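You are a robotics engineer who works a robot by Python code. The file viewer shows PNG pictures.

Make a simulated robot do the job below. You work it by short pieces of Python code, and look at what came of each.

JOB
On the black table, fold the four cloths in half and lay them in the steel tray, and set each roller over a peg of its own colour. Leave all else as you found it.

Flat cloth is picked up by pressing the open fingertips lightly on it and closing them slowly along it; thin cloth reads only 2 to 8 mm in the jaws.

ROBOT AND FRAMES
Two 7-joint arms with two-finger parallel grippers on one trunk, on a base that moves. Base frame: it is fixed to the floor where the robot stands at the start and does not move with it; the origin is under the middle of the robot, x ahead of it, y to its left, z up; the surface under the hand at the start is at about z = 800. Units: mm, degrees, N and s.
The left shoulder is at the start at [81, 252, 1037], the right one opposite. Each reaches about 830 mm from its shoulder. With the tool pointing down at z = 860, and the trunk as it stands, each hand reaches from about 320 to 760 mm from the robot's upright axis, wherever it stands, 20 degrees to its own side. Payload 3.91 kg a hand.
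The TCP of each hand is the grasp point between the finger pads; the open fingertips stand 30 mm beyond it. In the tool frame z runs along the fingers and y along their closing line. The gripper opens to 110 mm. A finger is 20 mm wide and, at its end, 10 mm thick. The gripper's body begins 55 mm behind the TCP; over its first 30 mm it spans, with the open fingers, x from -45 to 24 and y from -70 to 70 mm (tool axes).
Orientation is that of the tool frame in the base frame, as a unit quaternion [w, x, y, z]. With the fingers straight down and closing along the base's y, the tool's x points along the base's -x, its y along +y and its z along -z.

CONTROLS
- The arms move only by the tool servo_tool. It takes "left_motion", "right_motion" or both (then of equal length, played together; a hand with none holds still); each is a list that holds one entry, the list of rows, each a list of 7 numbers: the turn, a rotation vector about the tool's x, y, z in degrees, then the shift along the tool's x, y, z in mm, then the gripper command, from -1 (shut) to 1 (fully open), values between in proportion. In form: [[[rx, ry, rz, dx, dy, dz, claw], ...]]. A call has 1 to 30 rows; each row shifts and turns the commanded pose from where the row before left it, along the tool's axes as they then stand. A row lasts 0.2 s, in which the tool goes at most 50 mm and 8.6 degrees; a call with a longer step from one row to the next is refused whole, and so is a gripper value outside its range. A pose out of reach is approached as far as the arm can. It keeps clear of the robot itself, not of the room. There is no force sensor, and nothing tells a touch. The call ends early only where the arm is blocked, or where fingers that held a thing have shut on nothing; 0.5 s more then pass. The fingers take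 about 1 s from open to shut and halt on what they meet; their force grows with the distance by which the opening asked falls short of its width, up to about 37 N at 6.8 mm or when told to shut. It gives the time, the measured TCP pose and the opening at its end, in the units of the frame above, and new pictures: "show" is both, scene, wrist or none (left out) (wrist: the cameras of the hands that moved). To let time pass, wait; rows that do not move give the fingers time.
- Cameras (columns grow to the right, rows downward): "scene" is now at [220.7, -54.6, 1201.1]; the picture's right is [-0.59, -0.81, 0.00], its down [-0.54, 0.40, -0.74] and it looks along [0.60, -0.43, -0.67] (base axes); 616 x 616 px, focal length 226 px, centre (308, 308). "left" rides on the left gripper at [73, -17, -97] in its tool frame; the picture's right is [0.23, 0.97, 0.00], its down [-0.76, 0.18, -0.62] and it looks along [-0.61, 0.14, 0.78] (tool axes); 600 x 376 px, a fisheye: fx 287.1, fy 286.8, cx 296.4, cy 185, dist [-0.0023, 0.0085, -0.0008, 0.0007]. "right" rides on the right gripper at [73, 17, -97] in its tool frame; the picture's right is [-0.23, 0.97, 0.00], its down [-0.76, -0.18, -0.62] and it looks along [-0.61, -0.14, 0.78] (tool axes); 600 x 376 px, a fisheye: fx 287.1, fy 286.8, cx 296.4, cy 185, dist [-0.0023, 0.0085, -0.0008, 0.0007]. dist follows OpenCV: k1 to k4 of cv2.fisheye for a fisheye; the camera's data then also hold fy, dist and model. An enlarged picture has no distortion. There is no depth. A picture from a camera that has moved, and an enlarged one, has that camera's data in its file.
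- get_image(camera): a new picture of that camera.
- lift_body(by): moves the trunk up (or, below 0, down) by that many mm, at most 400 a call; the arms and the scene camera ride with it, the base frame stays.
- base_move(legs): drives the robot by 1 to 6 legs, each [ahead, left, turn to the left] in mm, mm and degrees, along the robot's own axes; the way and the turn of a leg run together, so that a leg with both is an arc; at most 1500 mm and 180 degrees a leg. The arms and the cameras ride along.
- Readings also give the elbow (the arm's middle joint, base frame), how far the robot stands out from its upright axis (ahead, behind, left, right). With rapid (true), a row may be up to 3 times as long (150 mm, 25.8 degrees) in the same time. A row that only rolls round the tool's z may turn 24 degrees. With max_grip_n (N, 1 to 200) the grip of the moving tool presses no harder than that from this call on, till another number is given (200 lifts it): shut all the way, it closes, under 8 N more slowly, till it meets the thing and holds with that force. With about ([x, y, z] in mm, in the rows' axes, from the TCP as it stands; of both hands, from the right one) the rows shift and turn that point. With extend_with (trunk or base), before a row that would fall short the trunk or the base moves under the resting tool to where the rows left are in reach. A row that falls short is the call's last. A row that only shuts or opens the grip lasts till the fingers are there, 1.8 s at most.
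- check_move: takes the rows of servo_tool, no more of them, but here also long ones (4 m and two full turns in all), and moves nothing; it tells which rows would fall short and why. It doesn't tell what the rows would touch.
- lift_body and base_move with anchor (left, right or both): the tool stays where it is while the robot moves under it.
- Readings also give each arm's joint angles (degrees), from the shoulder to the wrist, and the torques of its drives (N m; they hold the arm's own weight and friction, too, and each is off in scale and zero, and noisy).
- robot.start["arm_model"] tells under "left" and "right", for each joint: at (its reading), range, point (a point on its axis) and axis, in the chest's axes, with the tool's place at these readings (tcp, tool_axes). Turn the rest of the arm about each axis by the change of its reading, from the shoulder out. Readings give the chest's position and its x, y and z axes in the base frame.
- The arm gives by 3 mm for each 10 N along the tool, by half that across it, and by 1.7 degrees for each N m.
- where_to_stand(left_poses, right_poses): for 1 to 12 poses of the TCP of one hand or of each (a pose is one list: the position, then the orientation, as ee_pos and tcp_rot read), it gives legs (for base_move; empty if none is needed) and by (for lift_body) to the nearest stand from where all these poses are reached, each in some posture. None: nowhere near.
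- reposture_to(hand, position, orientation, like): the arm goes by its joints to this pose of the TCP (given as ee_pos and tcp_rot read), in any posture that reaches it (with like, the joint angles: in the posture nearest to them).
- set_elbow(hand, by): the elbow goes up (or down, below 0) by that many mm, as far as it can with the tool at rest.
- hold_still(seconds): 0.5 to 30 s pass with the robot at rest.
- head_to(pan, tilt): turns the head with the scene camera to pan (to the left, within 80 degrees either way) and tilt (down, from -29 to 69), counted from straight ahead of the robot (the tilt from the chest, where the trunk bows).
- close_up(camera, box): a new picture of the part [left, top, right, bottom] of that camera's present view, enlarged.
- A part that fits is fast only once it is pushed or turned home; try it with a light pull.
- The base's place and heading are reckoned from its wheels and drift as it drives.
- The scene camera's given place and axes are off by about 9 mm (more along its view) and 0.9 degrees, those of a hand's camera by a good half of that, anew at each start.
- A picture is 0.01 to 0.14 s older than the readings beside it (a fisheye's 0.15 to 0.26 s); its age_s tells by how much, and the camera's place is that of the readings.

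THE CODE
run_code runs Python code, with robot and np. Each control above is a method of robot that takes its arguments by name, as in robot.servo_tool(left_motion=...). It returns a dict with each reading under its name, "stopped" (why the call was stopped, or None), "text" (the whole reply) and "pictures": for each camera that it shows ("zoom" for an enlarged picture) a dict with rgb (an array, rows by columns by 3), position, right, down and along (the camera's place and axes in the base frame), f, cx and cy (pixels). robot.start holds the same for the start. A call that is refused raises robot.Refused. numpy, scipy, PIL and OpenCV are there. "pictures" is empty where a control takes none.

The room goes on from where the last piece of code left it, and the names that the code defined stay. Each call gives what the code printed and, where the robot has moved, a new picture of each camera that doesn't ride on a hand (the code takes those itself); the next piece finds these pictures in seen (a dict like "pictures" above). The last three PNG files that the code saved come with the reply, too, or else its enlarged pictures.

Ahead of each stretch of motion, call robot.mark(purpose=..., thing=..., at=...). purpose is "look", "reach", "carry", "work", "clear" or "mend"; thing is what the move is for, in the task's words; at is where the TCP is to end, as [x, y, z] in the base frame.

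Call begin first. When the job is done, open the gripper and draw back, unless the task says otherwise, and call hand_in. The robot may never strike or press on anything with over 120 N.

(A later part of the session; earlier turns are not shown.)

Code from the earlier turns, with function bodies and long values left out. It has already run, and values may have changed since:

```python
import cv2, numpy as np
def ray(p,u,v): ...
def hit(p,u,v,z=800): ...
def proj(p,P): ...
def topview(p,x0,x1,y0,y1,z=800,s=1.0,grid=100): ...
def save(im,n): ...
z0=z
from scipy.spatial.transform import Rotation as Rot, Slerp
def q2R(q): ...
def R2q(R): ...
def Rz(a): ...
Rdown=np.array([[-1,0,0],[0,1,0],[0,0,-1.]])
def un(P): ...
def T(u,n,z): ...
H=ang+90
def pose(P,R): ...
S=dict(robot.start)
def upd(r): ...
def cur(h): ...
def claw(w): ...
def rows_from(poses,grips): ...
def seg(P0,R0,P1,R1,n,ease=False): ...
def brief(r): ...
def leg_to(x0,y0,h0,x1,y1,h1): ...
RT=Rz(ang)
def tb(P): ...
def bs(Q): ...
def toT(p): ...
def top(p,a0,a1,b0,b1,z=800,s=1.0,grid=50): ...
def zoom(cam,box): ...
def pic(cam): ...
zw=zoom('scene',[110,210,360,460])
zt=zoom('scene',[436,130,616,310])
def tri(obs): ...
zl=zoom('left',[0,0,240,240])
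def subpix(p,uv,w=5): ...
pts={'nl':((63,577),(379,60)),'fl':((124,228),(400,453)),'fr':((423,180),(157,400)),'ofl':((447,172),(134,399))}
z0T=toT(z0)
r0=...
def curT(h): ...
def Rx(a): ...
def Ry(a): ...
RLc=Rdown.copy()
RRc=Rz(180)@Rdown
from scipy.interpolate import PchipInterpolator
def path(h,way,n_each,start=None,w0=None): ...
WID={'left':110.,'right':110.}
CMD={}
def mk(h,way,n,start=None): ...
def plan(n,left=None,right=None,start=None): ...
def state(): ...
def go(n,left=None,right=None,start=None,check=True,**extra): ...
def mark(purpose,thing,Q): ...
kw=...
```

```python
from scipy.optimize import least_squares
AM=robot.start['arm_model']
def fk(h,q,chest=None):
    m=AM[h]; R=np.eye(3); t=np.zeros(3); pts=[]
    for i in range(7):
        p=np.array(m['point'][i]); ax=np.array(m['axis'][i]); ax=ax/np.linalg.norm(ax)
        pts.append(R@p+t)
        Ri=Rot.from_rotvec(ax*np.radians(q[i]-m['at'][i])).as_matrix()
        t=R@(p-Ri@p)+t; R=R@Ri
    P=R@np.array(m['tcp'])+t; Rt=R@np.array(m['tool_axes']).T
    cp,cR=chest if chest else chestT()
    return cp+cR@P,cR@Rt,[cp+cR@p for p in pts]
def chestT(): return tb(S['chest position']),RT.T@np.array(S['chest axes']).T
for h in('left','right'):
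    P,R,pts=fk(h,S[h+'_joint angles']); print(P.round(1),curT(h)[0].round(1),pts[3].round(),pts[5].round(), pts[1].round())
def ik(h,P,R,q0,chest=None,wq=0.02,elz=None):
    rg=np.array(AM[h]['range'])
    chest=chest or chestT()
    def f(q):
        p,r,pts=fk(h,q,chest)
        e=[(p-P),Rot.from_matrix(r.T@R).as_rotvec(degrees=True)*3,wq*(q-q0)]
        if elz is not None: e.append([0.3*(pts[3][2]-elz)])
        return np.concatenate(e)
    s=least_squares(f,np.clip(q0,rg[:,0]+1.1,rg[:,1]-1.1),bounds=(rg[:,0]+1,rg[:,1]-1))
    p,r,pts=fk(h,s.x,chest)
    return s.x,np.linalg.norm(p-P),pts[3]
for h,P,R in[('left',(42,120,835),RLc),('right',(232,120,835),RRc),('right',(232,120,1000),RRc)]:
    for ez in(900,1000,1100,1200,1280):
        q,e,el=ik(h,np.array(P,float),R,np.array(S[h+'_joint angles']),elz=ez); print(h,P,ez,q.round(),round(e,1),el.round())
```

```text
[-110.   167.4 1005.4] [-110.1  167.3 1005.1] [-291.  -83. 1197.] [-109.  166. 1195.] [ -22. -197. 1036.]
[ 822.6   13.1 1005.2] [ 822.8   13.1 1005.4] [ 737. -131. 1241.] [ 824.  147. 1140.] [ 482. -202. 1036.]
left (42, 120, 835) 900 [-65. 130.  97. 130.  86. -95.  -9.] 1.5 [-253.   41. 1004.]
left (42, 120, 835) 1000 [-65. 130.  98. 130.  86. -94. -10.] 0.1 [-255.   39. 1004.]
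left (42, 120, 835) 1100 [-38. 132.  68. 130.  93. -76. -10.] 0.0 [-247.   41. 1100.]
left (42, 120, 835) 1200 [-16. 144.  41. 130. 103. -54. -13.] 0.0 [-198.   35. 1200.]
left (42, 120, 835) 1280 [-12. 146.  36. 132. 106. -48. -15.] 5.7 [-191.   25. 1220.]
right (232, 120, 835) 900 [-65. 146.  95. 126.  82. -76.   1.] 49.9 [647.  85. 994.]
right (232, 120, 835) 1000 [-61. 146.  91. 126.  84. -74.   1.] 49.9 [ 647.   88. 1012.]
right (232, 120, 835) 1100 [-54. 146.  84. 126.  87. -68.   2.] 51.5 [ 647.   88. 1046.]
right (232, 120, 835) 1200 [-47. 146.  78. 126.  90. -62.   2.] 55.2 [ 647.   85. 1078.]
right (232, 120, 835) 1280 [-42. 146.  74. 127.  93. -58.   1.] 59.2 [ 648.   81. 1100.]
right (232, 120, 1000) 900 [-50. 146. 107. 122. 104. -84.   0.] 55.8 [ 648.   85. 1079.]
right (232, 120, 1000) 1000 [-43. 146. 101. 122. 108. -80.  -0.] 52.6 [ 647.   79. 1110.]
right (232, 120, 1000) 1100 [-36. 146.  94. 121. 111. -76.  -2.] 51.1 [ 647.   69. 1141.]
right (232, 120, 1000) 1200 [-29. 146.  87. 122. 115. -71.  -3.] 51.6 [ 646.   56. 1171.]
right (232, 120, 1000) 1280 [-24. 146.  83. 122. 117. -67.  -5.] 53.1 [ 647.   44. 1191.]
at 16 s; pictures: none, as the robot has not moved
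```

```python
qn=np.array([110,35,-70,115,80,-70,0.])
def show_ik(h,P,R,ezs=(850,950,1050,1150),q0=qn):
    for ez in ezs:
        q,e,el=ik(h,np.array(P,float),R,q0,elz=ez,wq=0.01); print(h,P,ez,q.round(),round(e,1),el.round())
show_ik('left',(42,120,835),RLc); show_ik('right',(232,120,835),RRc)
show_ik('left',(42,120,1000),RLc); show_ik('right',(232,120,1000),RRc)
print('tray (as if centred)')
show_ik('right',(327,400,960),RRc); show_ik('right',(327,430,940),Rx(25)@RRc);show_ik('right',(327,310,835),Rx(25)@RRc)
print((Rx(25)@RRc)[:,2])
```

```text
left (42, 120, 835) 850 [  86.   43.  -50.  131.   76. -114.  -14.] 3.5 [-228.   23.  893.]
left (42, 120, 835) 950 [ 100.   47.  -66.  130.   82. -105.  -11.] 0.0 [-245.   35.  950.]
left (42, 120, 835) 1050 [128.  50. -97. 130.  90. -85.  -9.] 0.0 [-255.   41. 1050.]
left (42, 120, 835) 1150 [ 154.   43. -126.  130.   98.  -65.  -11.] 0.0 [-228.   39. 1150.]
right (232, 120, 835) 850 [  96.   11.  -66.  113.   70. -114.    1.] 3.7 [520.  98. 895.]
right (232, 120, 835) 950 [ 107.   13.  -76.  112.   79. -105.    5.] 0.0 [531. 117. 950.]
right (232, 120, 835) 1050 [127.  14. -95. 112.  91. -85.   7.] 0.0 [ 540.  127. 1050.]
right (232, 120, 835) 1150 [ 146.   10. -114.  112.  105.  -65.    4.] 0.0 [ 514.  110. 1150.]
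left (42, 120, 1000) 850 [ 113.   44.  -49.  126.  104. -114.   -7.] 13.2 [-236.   57. 1008.]
left (42, 120, 1000) 950 [ 119.   44.  -55.  125.  106. -114.   -6.] 6.9 [-234.   61. 1032.]
left (42, 120, 1000) 1050 [ 125.   44.  -61.  123.  108. -114.   -6.] 0.4 [-231.   63. 1055.]
left (42, 120, 1000) 1150 [152.  48. -93. 123. 116. -95. -14.] 0.0 [-248.   21. 1150.]
right (232, 120, 1000) 850 [ 117.   10.  -57.  110.   94. -114.    8.] 13.6 [ 520.  129. 1011.]
right (232, 120, 1000) 950 [ 121.   10.  -61.  108.   96. -114.    8.] 7.2 [ 517.  130. 1035.]
right (232, 120, 1000) 1050 [ 125.    9.  -64.  106.   99. -114.    8.] 0.7 [ 513.  130. 1058.]
right (232, 120, 1000) 1150 [143.  14. -84. 105. 111. -95.   3.] 0.0 [ 538.  107. 1150.]
tray (as if centred)
right (327, 400, 960) 850 [ 113.   -1.  -33.   51.   38. -114.  -60.] 12.9 [462. 129. 997.]
right (327, 400, 960) 950 [ 117.   -3.  -36.   43.   41. -114.  -61.] 6.5 [ 453.  130. 1021.]
right (327, 400, 960) 1050 [ 122.   -6.  -37.   31.   40. -113.  -65.] 0.1 [ 433.  128. 1050.]
right (327, 400, 960) 1150 [ 148.   -6. -146.   32.  152.  -85.  -67.] 0.5 [ 432.  109. 1148.]
right (327, 430, 940) 850 [  97.  -15.   -7.   68.   -7. -106.  -78.] 7.0 [398.  99. 920.]
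right (327, 430, 940) 950 [ 104.   -3.  -27.   62.   18. -105.  -64.] 0.0 [453. 119. 950.]
right (327, 430, 940) 1050 [125.  13. -77.  62.  66. -85. -43.] 0.0 [ 532.  128. 1050.]
right (327, 430, 940) 1150 [ 146.   10. -119.   62.  103.  -63.  -41.] 0.0 [ 518.  110. 1150.]
right (327, 310, 835) 850 [  86.   13.  -44.   99.   29. -109.  -42.] 0.0 [539.  69. 850.]
right (327, 310, 835) 950 [106.  25. -72.  99.  52. -93. -23.] 0.0 [600.  98. 950.]
right (327, 310, 835) 1050 [127.  26. -99.  99.  67. -75. -13.] 0.0 [ 607.  107. 1050.]
right (327, 310, 835) 1150 [ 147.   18. -126.   99.   82.  -54.   -7.] 0.0 [ 568.  100. 1150.]
[ 0.          0.42261826 -0.90630779]
at 16 s; pictures: none, as the robot has not moved
```

```python
def repost(h,Q,R,like):
    r=upd(robot.reposture_to(hand=h,position=[float(v) for v in bs(Q)],orientation=R2q(RT@R),like=[float(v) for v in like])); return r
QL=np.array([42,120,975.]); QR=np.array([232,120,975.])
qL,e,_=ik('left',QL,RLc,qn,elz=1090,wq=0.01); qR,e2,_=ik('right',QR,RRc,qn,elz=1090,wq=0.01); print(qL.round(),e,qR.round(),e2)
mark('reach','white cloth',QL)
try:
    repost('left',QL,RLc,qL); state()
    mark('reach','white cloth',QR)
    repost('right',QR,RRc,qR); state()
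except robot.Refused as ex: print('refused',ex)
l1=pic('left'); r1=pic('right'); save(np.vstack([l1['rgb'],r1['rgb']]),'hands.png')
```

```text
[ 135.   48.  -77.  125.  108. -102.   -9.] 0.0007804016217051827 [ 132.   13.  -76.  107.  103. -103.    6.] 0.00083805396940533
  left [ 42.1 120.2 975. ] x [-1.     0.002 -0.   ] z [ 0.    -0.002 -1.   ] w 110.1 q [138.9, 48.6, -82.2, 125.2, 109.6, -99.5, -10.6] elb [-249.   38. 1104.]
  right [ 822.8   13.  1005.3] x [-0.002 -0.71   0.705] z [-0.006 -0.705 -0.71 ] w 110.1 q [21.5, 132.1, -16.5, 88.9, 126.5, -110.4, -13.0] elb [ 736. -131. 1242.]
  base [ 232.2 -281.7] -0.6 chest [ 230. -217. 1048.] t 21.9 stopped None
  left [ 42.3 120.3 974.9] x [-1.     0.001 -0.003] z [ 0.003 -0.004 -1.   ] w 110.1 q [138.8, 48.6, -82.2, 125.1, 109.6, -99.5, -10.5] elb [-249.   38. 1104.]
  right [232.2 119.6 974.7] x [ 1.    -0.002  0.002] z [ 0.002 -0.002 -1.   ] w 110.1 q [139.1, 14.2, -83.3, 107.4, 107.5, -95.4, 4.4] elb [ 539.  114. 1127.]
  base [ 232.2 -281.7] -0.6 chest [ 230. -217. 1048.] t 27.6 stopped None
at 28 s; pictures: scene, hands.png
```

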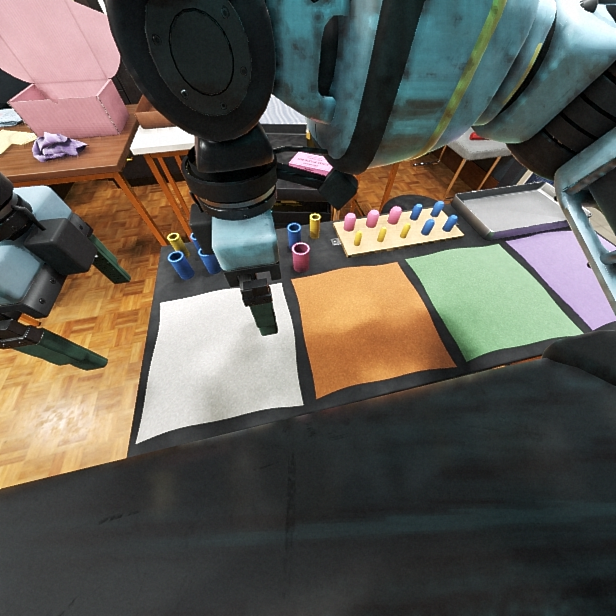

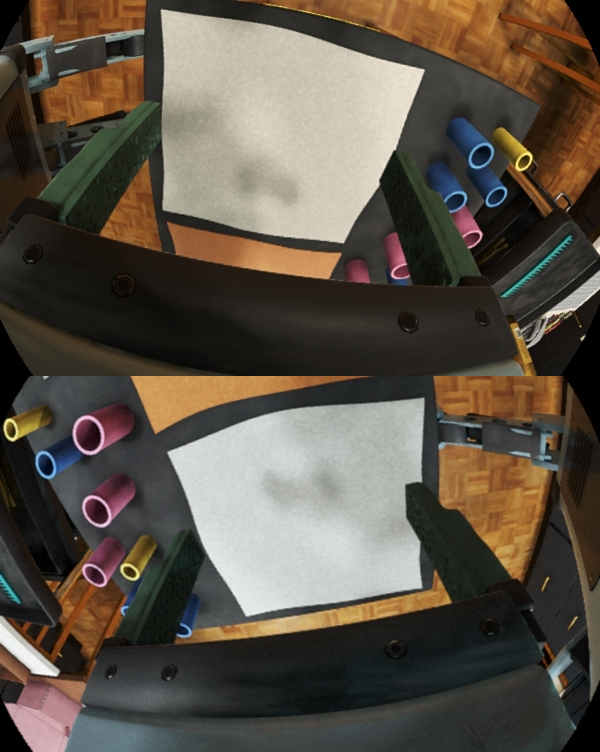

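```python
def subp(p,uv,w=4):
    im=cv2.resize(p['rgb'],None,fx=3,fy=3,interpolation=cv2.INTER_CUBIC)
    q=subpix({'rgb':im},((uv[0]+.5)*3-.5,(uv[1]+.5)*3-.5),w*3)
    return ((q[0]+.5)/3-.5,(q[1]+.5)/3-.5)
cl={'nl':(161,9),'fl':(425,70),'fr':(344,243),'nr':(163,209)}
cr={'nl':(421,587-376),'fl':(247,616-376),'fr':(167,452-376),'nr':(424,398-376)}
OBS=[]  # (picture, name, uv)
for k in cl:
    a=subp(l1,cl[k]); b=subp(r1,cr[k]); OBS+=[(l1,'w'+k,a),(r1,'w'+k,b)]
    X,e=tri([(l1,a),(r1,b)]); print(k,np.round(a,1),np.round(b,1),X.round(1),e,hit(l1,*a,810).round(),hit(r1,*b,810).round())
def tag(p,h):
    p['cam']=h; p['tool']=curT(h) if h!='scene' else None; return p
tag(l1,'left'); tag(r1,'right')
zl1=zoom('left',[100,60,460,300]); zr1=zoom('right',[120,60,480,300])
```

```text
nl [160.4   8.8] [422.  213.1] [  3.4 -15.7 801.9] [5.4, 5.4] [  2. -18. 810.] [ 15.  -6. 810.]
fl [424.5  69.1] [245.9 240.2] [  6.9 247.4 796.1] [1.8, 1.8] [  5. 238. 810.] [ 21. 242. 810.]
fr [343.4 242.9] [166.6  75.6] [265.4 242.3 807.9] [1.5, 1.5] [262. 240. 810.] [266. 243. 810.]
nr [162.  209.5] [423.7  21. ] [261.4 -15.6 805.9] [5.5, 5.5] [259. -20. 810.] [263.  -8. 810.]
at 28 s; pictures: 039_zoom.png, 040_zoom.png
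```

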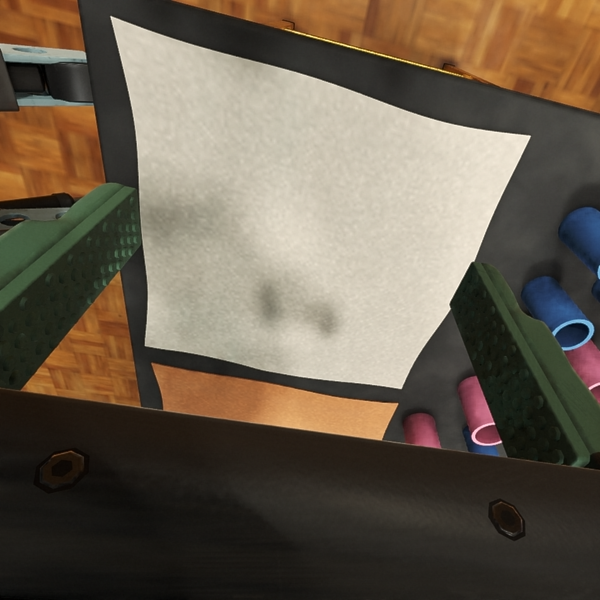

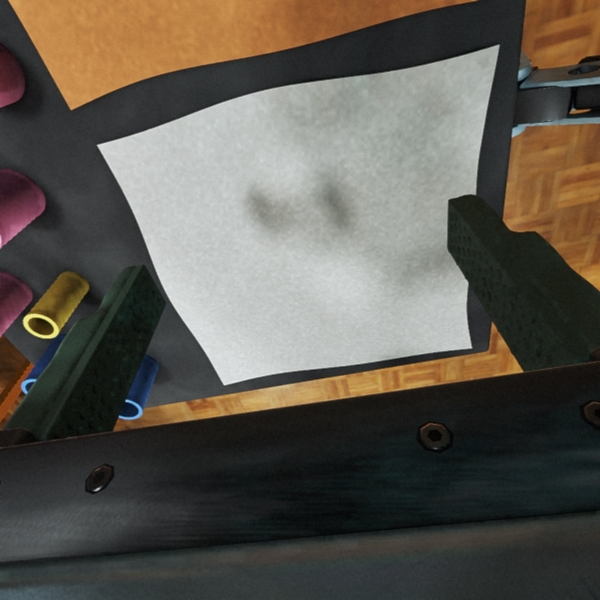

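```python
mark('reach','white cloth',(238,115,880))
r=go([4],left=[((34,114,880),RLc,52)],right=[((238,115,880),RRc,52)])
l2=tag(pic('left'),'left'); r2=tag(pic('right'),'right'); save(np.vstack([l2['rgb'],r2['rgb']]),'hands.png')
for k,X in {'nl':(3,-16,803),'fl':(7,247,803),'fr':(265,242,803),'nr':(261,-16,803)}.items(): print(k,proj(l2,X).round(),proj(r2,X).round())
print(S['left_joint torques'],S['right_joint torques'])
```

```text
left [ 33.9 113.5 880.7] x [-1.    -0.001 -0.001] z [ 0.001  0.006 -1.   ] w 51.8 q [130.4, 52.3, -89.9, 131.9, 96.2, -91.1, -9.7] elb [-264.   31. 1061.]
  right [238.2 115.7 879.9] x [ 1.    -0.002  0.   ] z [ 0.  0. -1.] w 52.2 q [131.4, 15.6, -91.1, 113.3, 97.0, -87.9, 7.1] elb [ 547.  123. 1077.]
  base [ 232.2 -281.7] -0.6 chest [ 230. -216. 1046.] t 28.9 stopped None
nl [116.  36.] [445. 271.]
fl [475. 122.] [237. 301.]
fr [353. 300.] [123. 121.]
nr [148. 267.] [479.  49.]
[12.57, -0.23, 7.18, -0.85, -0.12, 0.12, 0.25] [14.27, 2.11, 8.62, -1.46, 0.06, -0.12, -0.08]
at 29 s; pictures: scene, hands.png
```

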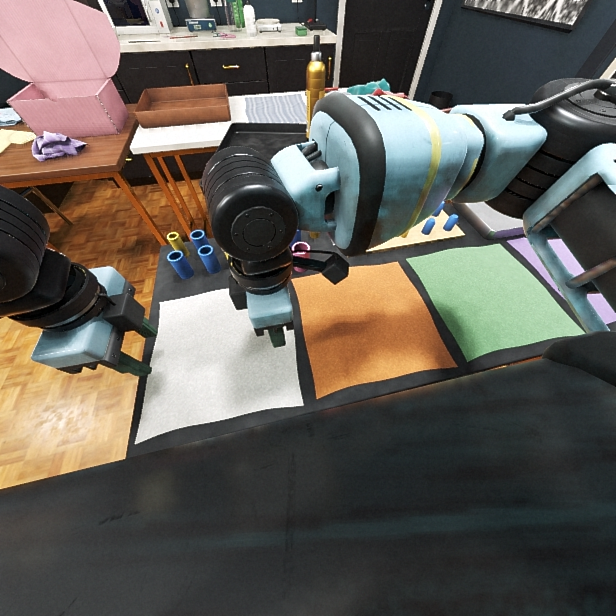

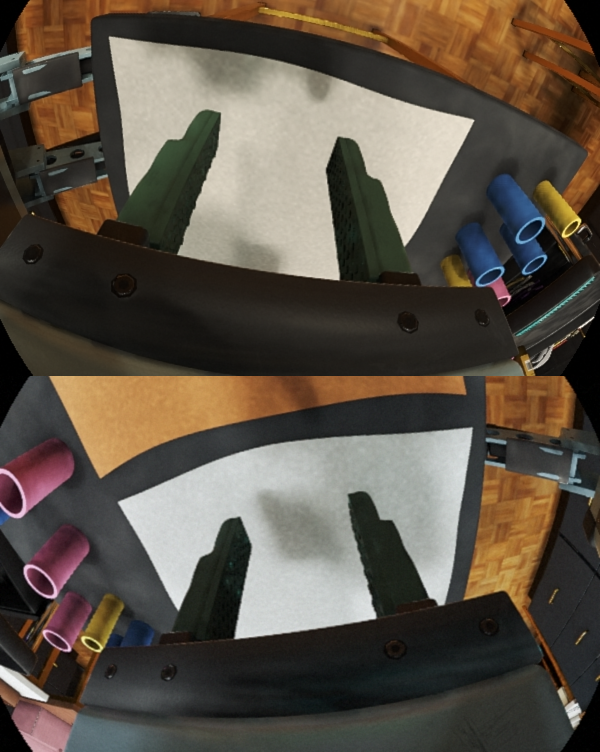

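```python
zl2=tag(zoom('left',[170,70,390,290]),'left'); zr2=tag(zoom('right',[190,70,410,290]),'right')
def drawfingers(p,w,tool=None,gain=1.0):
    P,R=tool or p['tool']; im=np.clip(255*(p['rgb']/255.)**gain,0,255).astype(np.uint8).copy()
    for s in(-1,1):
        pts=[(10,s*w/2,-30),(10,s*w/2,30),(-10,s*w/2,30),(-10,s*w/2,-30)]
        uv=proj(p,np.array([P+R@np.array(x) for x in pts]))
        cv2.polylines(im,[np.round(uv*8).astype(np.int32)],False,(255,0,0),1,cv2.LINE_AA,3)
    return im
save(drawfingers(zl2,51.8,gain=0.55),'a.png'); save(drawfingers(zr2,52.2,gain=0.55),'b.png')
```

```text
at 29 s; pictures: a.png, b.png
```

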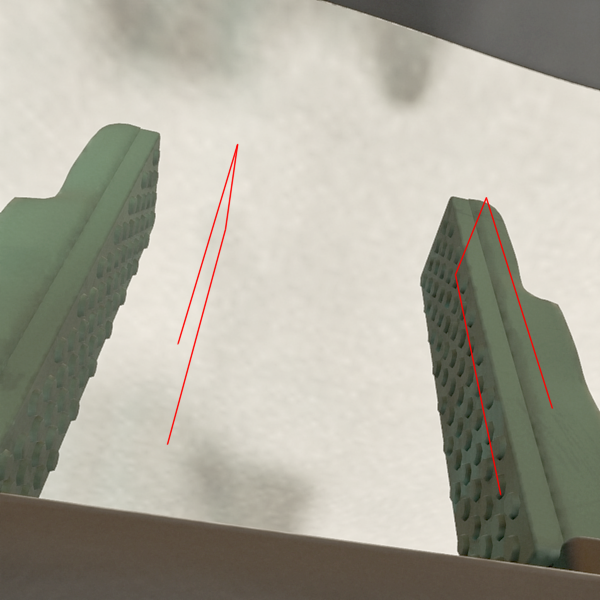

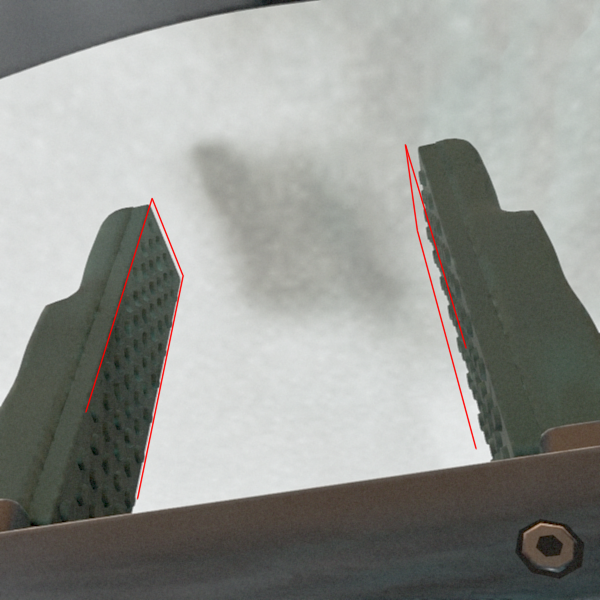

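```python
def crops(items,half=30,scale=5,gain=0.55,cols=4):
    out=[]
    for p,uv in items:
        u_,v_=int(round(uv[0])),int(round(uv[1]))
        im=cv2.copyMakeBorder(p['rgb'],half,half,half,half,cv2.BORDER_CONSTANT)[v_:v_+2*half+1,u_:u_+2*half+1]
        im=np.clip(255*(im/255.)**gain,0,255).astype(np.uint8)
        im=cv2.resize(im,None,fx=scale,fy=scale,interpolation=cv2.INTER_CUBIC)
        c=(int((half+uv[0]-u_+.5)*scale),int((half+uv[1]-v_+.5)*scale))
        cv2.drawMarker(im,c,(255,0,0),cv2.MARKER_CROSS,9,1); cv2.rectangle(im,(0,0),(im.shape[1]-1,im.shape[0]-1),(255,255,0),1)
        out.append(im)
    while len(out)%cols: out.append(np.zeros_like(out[0]))
    return np.vstack([np.hstack(out[i:i+cols]) for i in range(0,len(out),cols)])
zl1['cam']='left'; zl1['tool']=l1['tool']; zr1['cam']='right'; zr1['tool']=r1['tool']
FO=[(zl2,51.8,-1,1,(159,133)),(zl2,51.8,-1,-1,(153,225)),(zl2,51.8,1,1,(452,197)),(zl2,51.8,1,-1,(421,280)),
    (zr2,52.2,-1,1,(149,205)),(zr2,52.2,-1,-1,(179,281)),(zr2,52.2,1,1,(419,147)),
    (zl1,110.1,-1,1,(137,188)),(zl1,110.1,-1,-1,(139,243)),(zl1,110.1,1,1,(474,263)),(zl1,110.1,1,-1,(450,305)),
    (zr1,110.1,-1,1,(146,266)),(zr1,110.1,-1,-1,(166,303)),(zr1,110.1,1,1,(448,200)),(zr1,110.1,1,-1,(447,246))]
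save(crops([(f[0],f[4]) for f in FO],half=25,scale=5),'a.png')
```

```text
at 29 s; pictures: a.png
```

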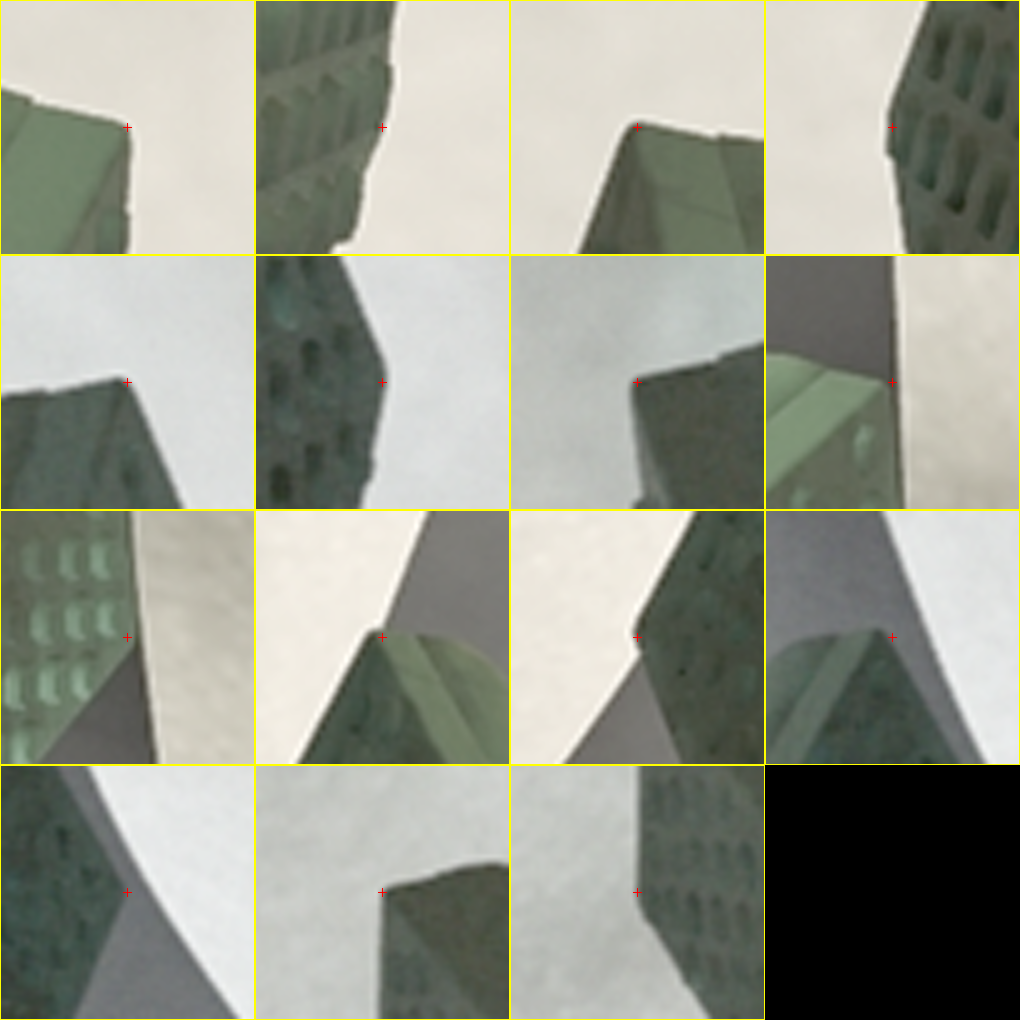

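```python
FO=[(zl2,51.8,-1,1,(160,132.3)),(zl2,51.8,1,1,(450.8,195.8)),(zl2,51.8,1,-1,(419.7,278.5)),
    (zr2,52.2,-1,1,(148.5,203.8)),(zr2,52.2,-1,-1,(180.3,279)),(zr2,52.2,1,1,(417.6,146.8)),
    (zl1,110.1,-1,1,(136,188)),(zl1,110.1,-1,-1,(140.5,245)),(zl1,110.1,1,1,(472,261)),(zl1,110.1,1,-1,(449,304)),
    (zr1,110.1,-1,1,(143.5,263.7)),(zr1,110.1,-1,-1,(166,303)),(zr1,110.1,1,1,(447.8,199.3)),(zr1,110.1,1,-1,(447,248))]
SC=[(l2,0,-1,(33,254)),(l2,1,-1,(122.3,285)),(l2,1,1,(407,322)),(l2,0,1,(481,318)),(r2,0,-1,(111,296)),(r2,1,-1,(169,297)),(r2,1,1,(396,273)),(r2,0,1,(489,251))]
save(crops([(f[0],f[3]) for f in SC],half=18,scale=7,gain=0.45),'a.png')
new=[(l2,'wnl',subp(l2,(109,37))),(l2,'wfl',subp(l2,(474,120))),(r2,'wfr',subp(r2,(118,126))),(r2,'wnr',subp(r2,(472,52))),(r2,'ofl',subp(r2,(102,102))),(r1,'ofl',subp(r1,(157,58))),
     (l1,'ofl',subp(l1,(341,253))),(l1,'onl',subp(l1,(167,222))),(r2,'onl',subp(r2,(465,20)))]
save(crops([(f[0],f[2]) for f in OBS+new],half=12,scale=7,gain=0.8,cols=6),'b.png')
```

```text
at 29 s; pictures: a.png, b.png
```

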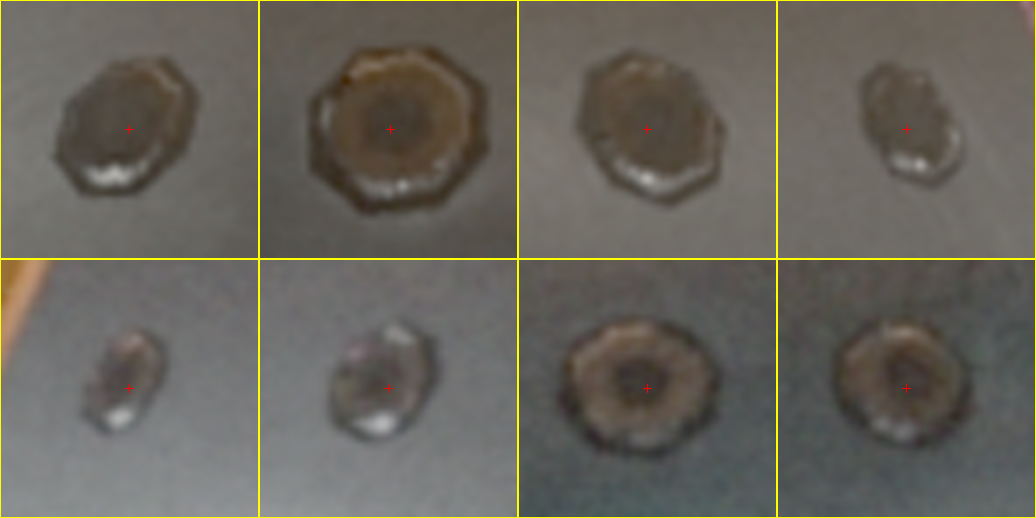

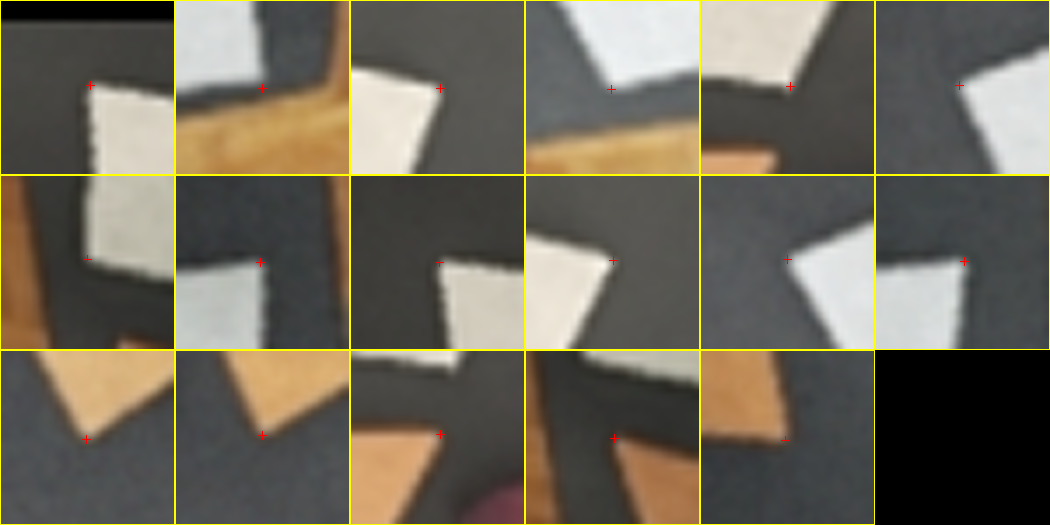

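```python
SC=[(l2,0,-1,(32.5,253.3)),(l2,1,-1,(123.2,284.6)),(l2,1,1,(407.5,321.5)),(l2,0,1,(481.5,317.3)),(r2,0,-1,(110.4,294.8)),(r2,1,-1,(168.2,296)),(r2,1,1,(395,272.2)),(r2,0,1,(488.3,249.8))]
OBS[1]=(r1,'wnl',(422.3,212.0))
OBS+=new
zl['cam']='left'; zl['tool']=(np.array([-110.1,167.3,1005.1]),None); zw['cam']='scene'; zw['tool']=None
for k,a,b in [('wnl',(61.8,576.7),(378.8,59.6)),('wfl',(123.4,227.7),(400.9,452.8)),('wfr',(422,178.7),(156.3,399.4)),('ofl',(445.5,171.2),(134.3,398.4))]:
    OBS+=[(zw,k,a),(zl,k,b)]
OBS+=[(zw,'wnr',subpix(zw,(477,482))),(zw,'onl',subpix(zw,(510,466)))]
def adj(p,m,d=None):
    Rc=np.stack([p['right'],p['down'],p['along']],1)
    q=dict(p); pos=p['position']+Rc@m[:3]; R2=Rc@Rot.from_rotvec(m[3:6],degrees=True).as_matrix()
    if d is not None:
        Rd=Rot.from_rotvec(d[3:6],degrees=True).as_matrix(); c=p['tool'][0] if p.get('tool') else p['position']
        pos=c+Rd@(pos-c)+d[:3]; R2=Rd@R2
    q['position']=pos; q['right'],q['down'],q['along']=R2.T
    return q
def key(p): return (p['cam'],)+tuple(np.round(p['position']/2).astype(int))
def bundle(OBS,plane=lambda n:n[0] in'wogp' and len(n)==3,verbose=True):
    names=sorted({o[1] for o in OBS}); keys=sorted({key(o[0]) for o in OBS})
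    X0=[hit(*[(o[0],)+tuple(o[2]) for o in OBS if o[1]==n][0],805) for n in names]
    x0=np.concatenate([np.zeros(18),np.zeros(6),[805,10,30,0.5],[24,-65,55,30],np.zeros(6*len(keys)),np.ravel(X0)])
    ci={'left':0,'right':6,'scene':12}
    def un_(x):
        return x[:18],x[18:24],x[24:28],x[28:32],x[32:32+6*len(keys)].reshape(-1,6),x[32+6*len(keys):].reshape(-1,3)
    def f(x):
        m,ab,g,sc,dd,X=un_(x); e=[]
        for p,n,uv in OBS:
            d=dd[keys.index(key(p))].copy()
            if p['cam']!='scene': d[:3]+=ab[:3] if p['cam']=='left' else ab[3:]
            e.append((proj(adj(p,m[ci[p['cam']]:][:6],d),X[names.index(n)])-uv)/(0.5 if p.get('model') else 0.9))
        for p,w,s,sx,uv in FO:
            P,R=p['tool']; e.append((proj(adj(p,m[ci[p['cam']]:][:6]),P+R@np.array([sx*g[1],s*(w/2+g[3]),g[2]]))-uv)/1.3)
        for p,i,s,uv in SC:
            P,R=p['tool']; e.append((proj(adj(p,m[ci[p['cam']]:][:6]),P+R@np.array([sc[0],s*sc[2+i],sc[1]]))-uv)/1.0)
        e+=[m[:12]/np.tile([4,4,4,.6,.6,.6],2),m[12:]/[7,7,10,.9,.9,.9],ab/2.2,(g[1:]-[10,30,.5])/[.7,.7,.7],[(sc[0]-24)/3]]
        for k,d in zip(keys,dd): e.append(d/([1.,1.,1.,.2,.2,.2] if k[0]!='scene' else [.7,.7,.7,.1,.1,.1]))
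        e.append([(X[i,2]-g[0])/0.7 for i,n in enumerate(names) if plane(n)])
        return np.concatenate(e)
    s=least_squares(f,x0,loss='soft_l1',f_scale=2)
    m,ab,g,sc,dd,X=un_(s.x)
    if verbose:
        print('cost',round(s.cost,1),'n',len(s.fun)); print('mounts',m.reshape(3,6).round(2)); print('arm bias',ab.round(1),'zt,finger',g.round(2),'screw',sc.round(1))
        for k,d in zip(keys,dd): print(k,d.round(2))
        for n,x in zip(names,X): print(n,x.round(1))
        no=len(OBS)+len(FO)+len(SC); print(np.linalg.norm(s.fun[:2*no].reshape(-1,2),axis=1).round(1))
    return dict(m={c:m[i:i+6] for c,i in ci.items()},ab={'left':ab[:3],'right':ab[3:]},zt=g[0],X=dict(zip(names,X)))
CAL=bundle(OBS)
```

```text
cost 22.7 n 168
mounts [[ 9.72 -0.95 15.67  0.36  0.23  0.02]
 [-0.21 -1.49  4.11 -0.19 -0.26  0.08]
 [ 2.19  1.4  -9.83  0.74  0.32 -0.18]]
arm bias [ 1.5 -0.3  1.3 -1.7  0.7 -1.6] zt,finger [8.019e+02 9.660e+00 2.972e+01 7.000e-01] screw [ 23.2 -63.9  45.4  24.9]
('left', np.int64(-46), np.int64(46), np.int64(551)) [-1.46 -0.17  0.23 -0.08  0.07  0.41]
('left', np.int64(-19), np.int64(48), np.int64(489)) [ 0.94 -0.04  0.65  0.04 -0.04 -0.17]
('left', np.int64(-15), np.int64(51), np.int64(536)) [ 0.65  0.14 -0.61  0.01  0.1  -0.28]
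('right', np.int64(153), np.int64(51), np.int64(536)) [-0.19  0.61  0.05  0.09  0.13 -0.01]
('right', np.int64(156), np.int64(49), np.int64(489)) [-0.13 -0.45 -0.37 -0.06  0.02  0.04]
('scene', np.int64(124), np.int64(-31), np.int64(589)) [ 0.01 -0.04  0.03  0.01 -0.01 -0.  ]
ofl [283.6 251.9 802. ]
onl [279.5  -0.9 802. ]
wfl [ 11.7 248.6 801.4]
wfr [261.6 247.4 802.2]
wnl [  8.4  -3.9 801.7]
wnr [257.6  -5.2 802.1]
[0.3 0.5 0.7 0.5 0.6 0.2 0.3 0.4 0.2 0.5 0.  0.1 0.3 0.1 0.6 0.  0.2 0.3
 0.3 0.6 1.6 0.1 0.5 0.5 0.8 0.2 0.3 0.7 0.4 0.2 0.9 0.1 1.  0.5 1.1 0.2
 0.2 0.5 0.5 0.5 0.8 0.2 0.2 0.1 0.4 0.1 0.4 0.2 0.2]
at 29 s; pictures: none, as the robot has not moved
```

```python
def C(p,cam=None):
    cam=cam or p['cam']; return adj(p,CAL['m'][cam])
save(np.hstack([top(C(l1),-30,330,-30,300,z=802,s=0.7),top(C(r1),-30,330,-30,300,z=802,s=0.7)]),'top.png')
mark('reach','white cloth',(239,121,832))
r=go([2,3],left=[((34,122,842),RLc,52),((34,122,829),RLc,52)],right=[((239,121,844),RRc,52),((239,121,832),RRc,52)])
print(S['left_joint torques'],S['right_joint torques'])
l3=tag(pic('left'),'left'); r3=tag(pic('right'),'right'); save(np.vstack([l3['rgb'],r3['rgb']]),'hands.png')
```

```text
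left [ 33.5 121.9 831.6] x [-1.     0.001  0.002] z [-0.002  0.002 -1.   ] w 51.8 q [124.2, 51.7, -93.2, 130.2, 88.3, -87.8, -10.8] elb [-262.   35. 1035.]
  right [238.4 121.  835. ] x [ 1.     0.008 -0.001] z [-0.001  0.004 -1.   ] w 52.2 q [126.9, 15.5, -94.8, 112.7, 91.0, -85.2, 6.1] elb [ 546.  125. 1050.]
  base [ 232.2 -281.7] -0.6 chest [ 231. -217. 1046.] t 30.2 stopped None
[11.16, -0.05, 5.44, 0.14, -0.17, 0.22, 0.29] [11.38, 0.68, 6.31, -0.95, -0.12, 0.0, -0.08]
at 30 s; pictures: scene, top.png, hands.png
```

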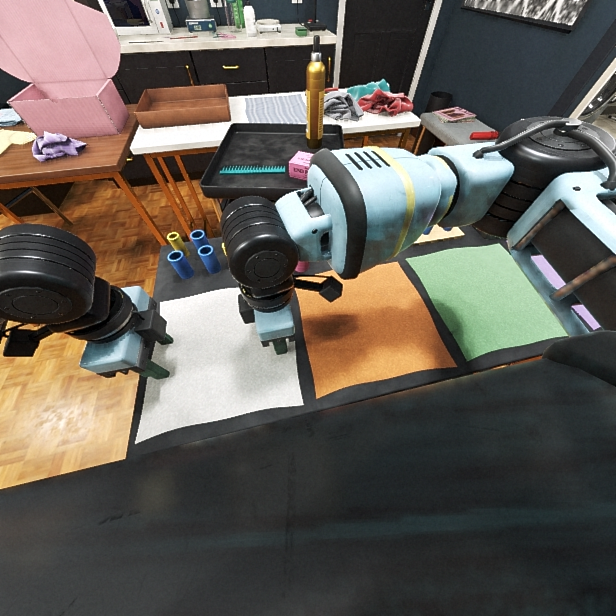

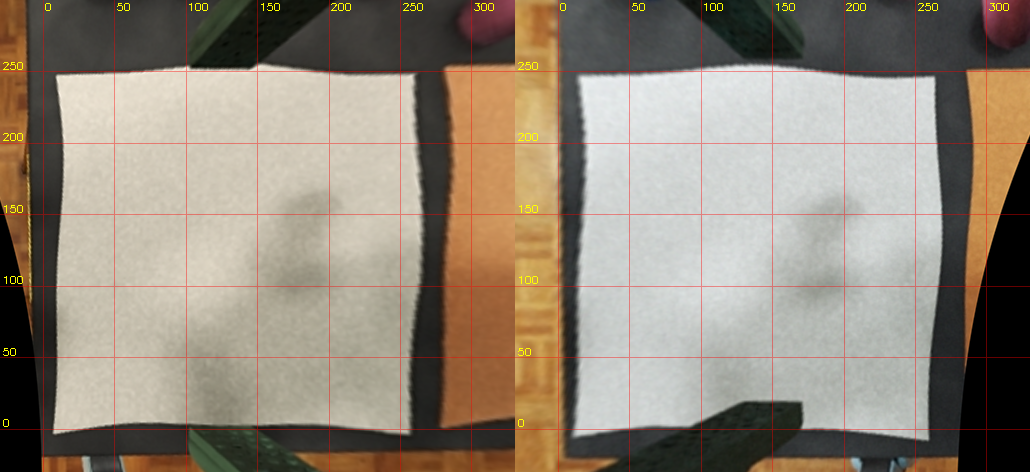

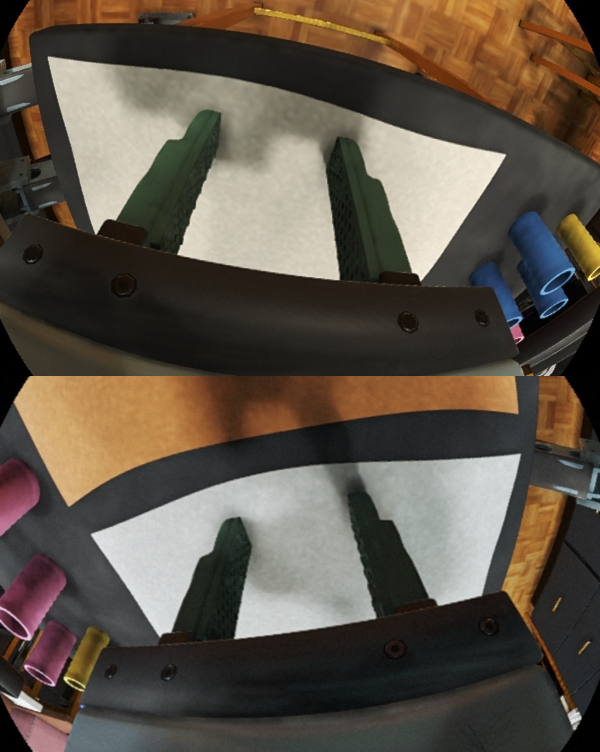

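```python
def pinch(ws=(45,38,31,24,17,10,0,0)):
    rows=[[0,0,0,0,0,0,claw(w)] for w in ws]
    r=upd(robot.servo_tool(left_motion=[rows],right_motion=[rows])); WID['left']=WID['right']=0.; state(); return r
mark('work','white cloth',(239,121,832))
r=pinch()
print(S['left_joint torques'],S['right_joint torques'])
def hands(n='hands.png'):
    a=tag(pic('left'),'left'); b=tag(pic('right'),'right'); save(np.vstack([a['rgb'],b['rgb']]),n); return a,b
l4,r4=hands()
z_=zoom('scene',[110,250,340,480]); save(z_['rgb'],'a.png')
```

```text
left [ 34.  122.4 831.8] x [-1.    -0.001  0.007] z [-0.007  0.005 -1.   ] w 32.0 q [124.3, 51.5, -93.1, 130.3, 88.2, -88.1, -10.5] elb [-261.   36. 1035.]
  right [238.4 121.2 835.2] x [1.    0.008 0.002] z [ 0.002  0.    -1.   ] w 31.7 q [126.8, 15.5, -94.6, 112.6, 91.3, -85.4, 6.0] elb [ 546.  126. 1049.]
  base [ 232.2 -281.7] -0.6 chest [ 230. -216. 1046.] t 32.4 stopped stopped in row 3 (right hand): the held thing left the tool; the commanded pose is now the measured one
[12.03, 0.6, 6.49, 0.44, -0.07, 0.13, 0.3] [12.73, 0.11, 7.57, 0.13, 0.22, -0.14, -0.05]
at 32 s; pictures: scene, hands.png, a.png
```

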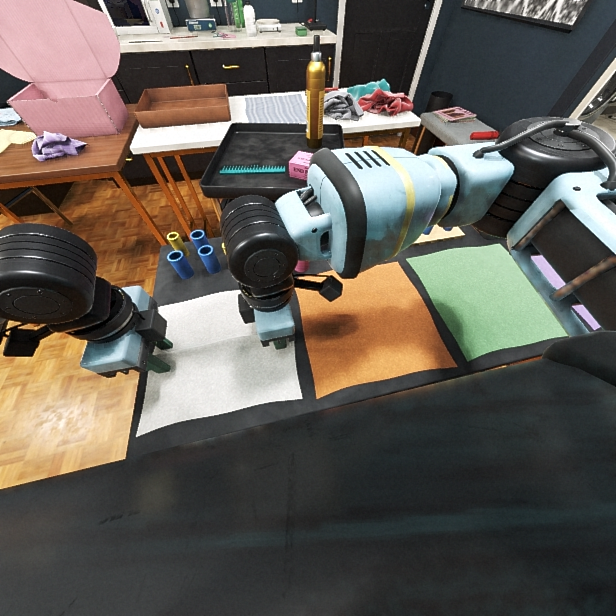

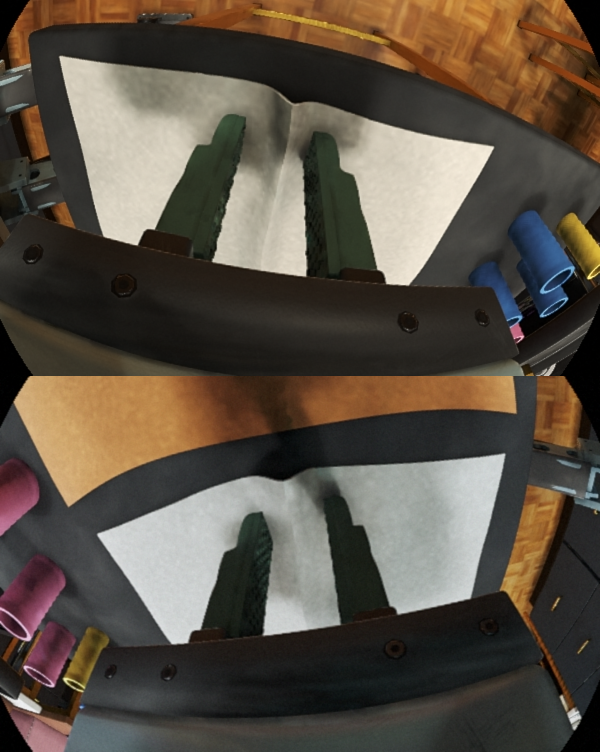

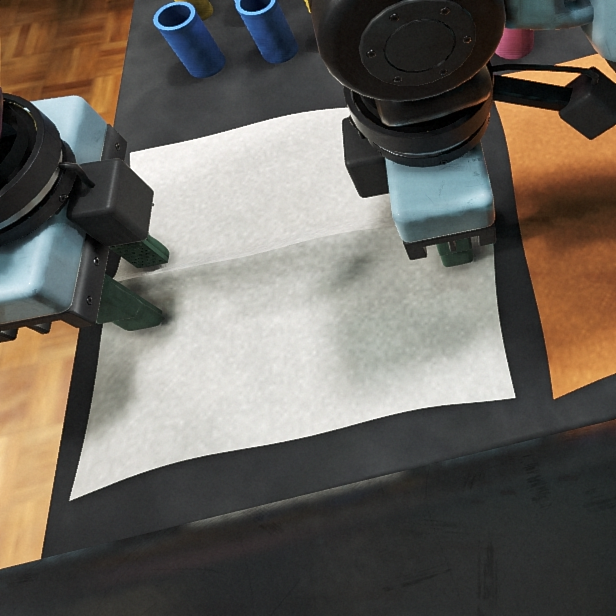

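```python
rows=[[0,0,0,0,0,2.0,claw(31)]]+[[0,0,0,0,0,0,claw(w)] for w in (22,13,0)]
r=upd(robot.servo_tool(left_motion=[rows],right_motion=[rows])); WID['left']=WID['right']=0.; state()
print(S['left_joint torques'],S['right_joint torques'])
l4,r4=hands()
z_=zoom('scene',[110,250,340,480]); save(z_['rgb'],'a.png')
```

```text
left [ 34.4 122.3 831.7] x [-1.    -0.001  0.006] z [-0.006  0.009 -1.   ] w 3.2 q [124.3, 51.5, -93.1, 130.5, 87.8, -88.0, -10.2] elb [-261.   36. 1035.]
  right [238.4 121.2 835. ] x [1.    0.008 0.002] z [ 0.002 -0.002 -1.   ] w 2.2 q [126.8, 15.5, -94.6, 112.6, 91.2, -85.5, 5.9] elb [ 546.  126. 1049.]
  base [ 232.2 -281.7] -0.6 chest [ 231. -216. 1046.] t 38.5 stopped None
[11.47, 0.07, 5.76, 0.35, 0.08, 0.15, 0.25] [12.65, 0.68, 7.08, -0.68, 0.17, -0.06, -0.06]
at 39 s; pictures: scene, hands.png, a.png
```

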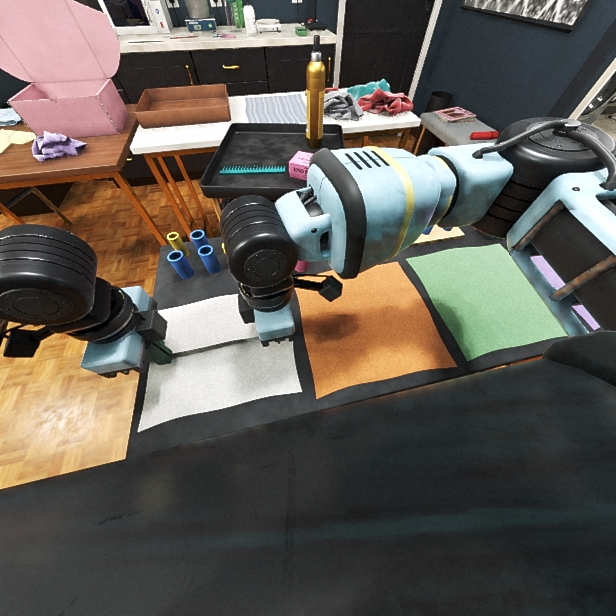

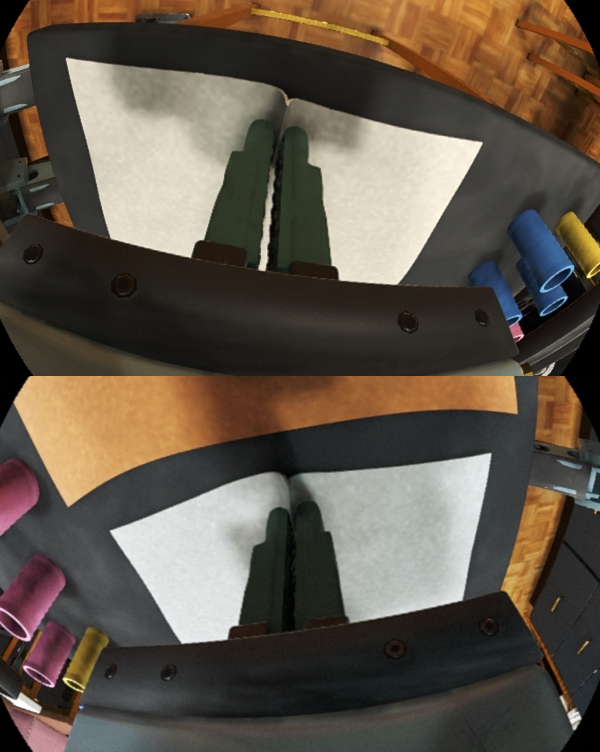

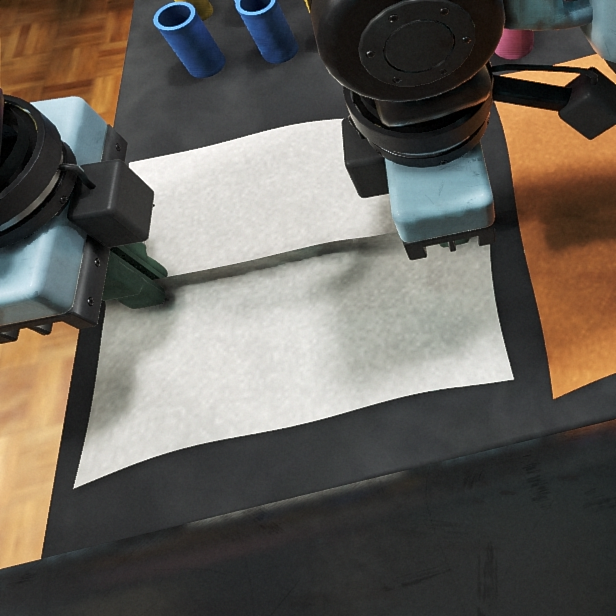

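```python
for p,uvs in((l3,[(47,56),(505,154)]),(l4,[(65,58),(483,142)]),(r3,[(520,78),(91,158)]),(r4,[(491,77),(110,155)])):
    print(p['cam'],p['tool'][0].round(1),[hit(C(p),*subp(p,uv),802).round(1) for uv in uvs])
mark('work','white cloth',(239,121,975))
r=go([3,4],left=[((34.4,122,880),RLc,0),((34.4,122,975),RLc,0)],right=[((238.4,121,883),RRc,0),((238.4,121,978),RRc,0)])
l5,r5=hands()
z_=zoom('scene',[0,200,380,520]); save(z_['rgb'],'a.png')
```

```text
left [ 33.5 121.9 831.6] [array([  5. ,  -1.9, 802. ]), array([  7.1, 247.3, 802. ])]
left [ 34.4 122.3 831.7] [array([  6. ,  12.5, 802. ]), array([  6.2, 227. , 802. ])]
right [238.4 121.  835. ] [array([257.6,  -7.4, 802. ]), array([261.5, 250. , 802. ])]
right [238.4 121.2 835. ] [array([258.9,  13.5, 802. ]), array([259.4, 232.4, 802. ])]
  left [ 34.3 123.6 972.8] x [-1.    -0.001 -0.003] z [ 0.003 -0.005 -1.   ] w 2.6 q [138.9, 49.9, -82.3, 124.9, 109.5, -99.8, -11.9] elb [-254.   33. 1100.]
  right [238.1 121.4 975.9] x [ 1.     0.001 -0.001] z [-0.001 -0.004 -1.   ] w 2.2 q [138.4, 15.1, -81.9, 107.7, 107.3, -96.6, 4.0] elb [ 544.  115. 1121.]
  base [ 232.2 -281.7] -0.6 chest [ 230. -216. 1046.] t 40.5 stopped None
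at 41 s; pictures: scene, hands.png, a.png
```

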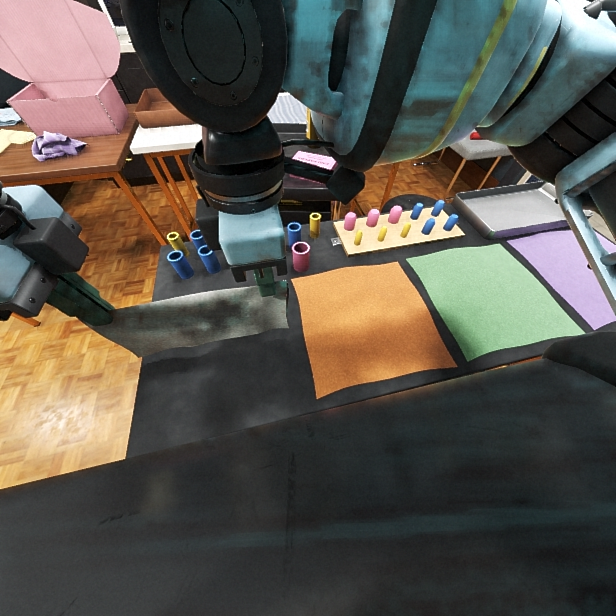

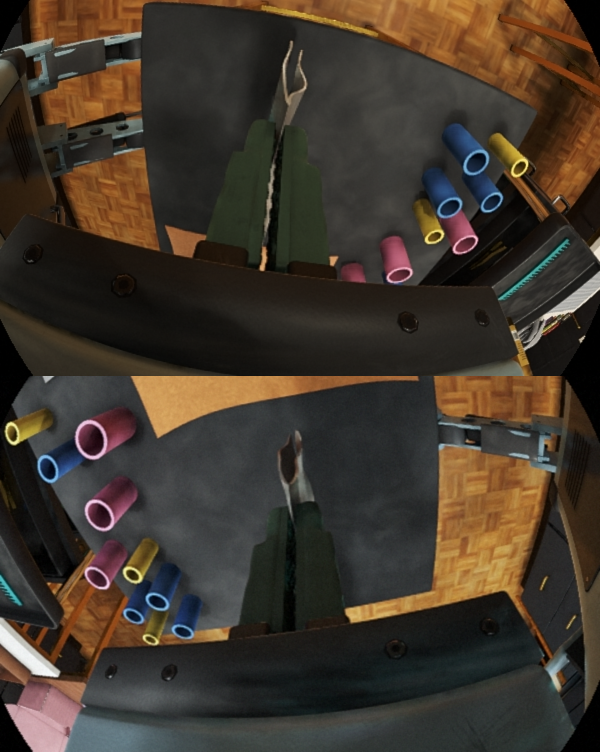

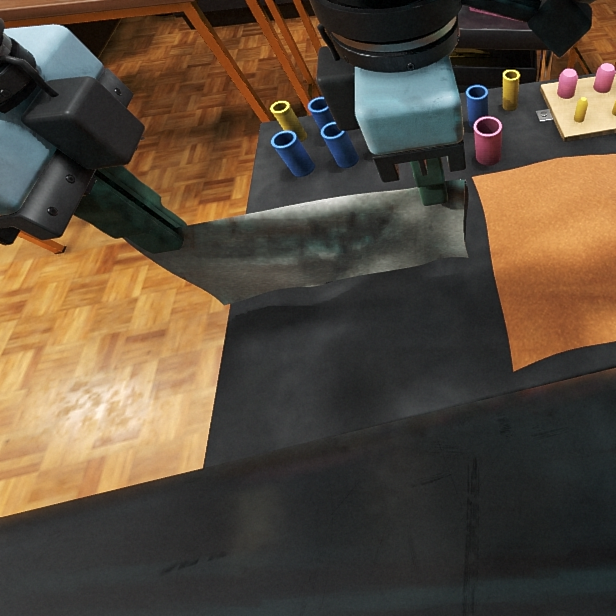

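```python
def drive(a,b,hd=0):
    x,y,h=S['robot x, y, heading']; Bq=bs([a,b,0])
    r=upd(robot.base_move(legs=[leg_to(x,y,h,Bq[0],Bq[1],H+hd)])); state(); CMD.clear(); return r
zt['cam']='scene'; zt['tool']=None
for nm,uv in [('rim fl',(68,219)),('rim fr',(372,177)),('rim nr',(537,290)),('rim nl',(192,350))]:
    print(nm,hit(C(zt),*uv,832).round())
mark('carry','white cloth',(810,125,975))
r=drive(800,-275)
l6,r6=hands()
s6=tag(pic('scene'),'scene')
```

```text
rim fl [781. 431. 832.]
rim fr [1073.  434.  832.]
rim nr [1074.  274.  832.]
rim nl [775. 268. 832.]
  left [604.2 129.7 972.5] x [-1.     0.004 -0.003] z [ 0.003 -0.004 -1.   ] w 2.6 q [138.9, 50.0, -82.3, 124.9, 109.5, -99.8, -11.9] elb [ 315.   41. 1100.]
  right [808.4 126.3 975.5] x [ 1.    -0.004 -0.001] z [-0.001 -0.004 -1.   ] w 2.2 q [138.3, 15.2, -81.9, 107.8, 107.3, -96.6, 4.0] elb [1114.  118. 1121.]
  base [ 797.1 -275.7] -1.0 chest [ 798. -211. 1046.] t 46.6 stopped None
at 47 s; pictures: scene, hands.png
```

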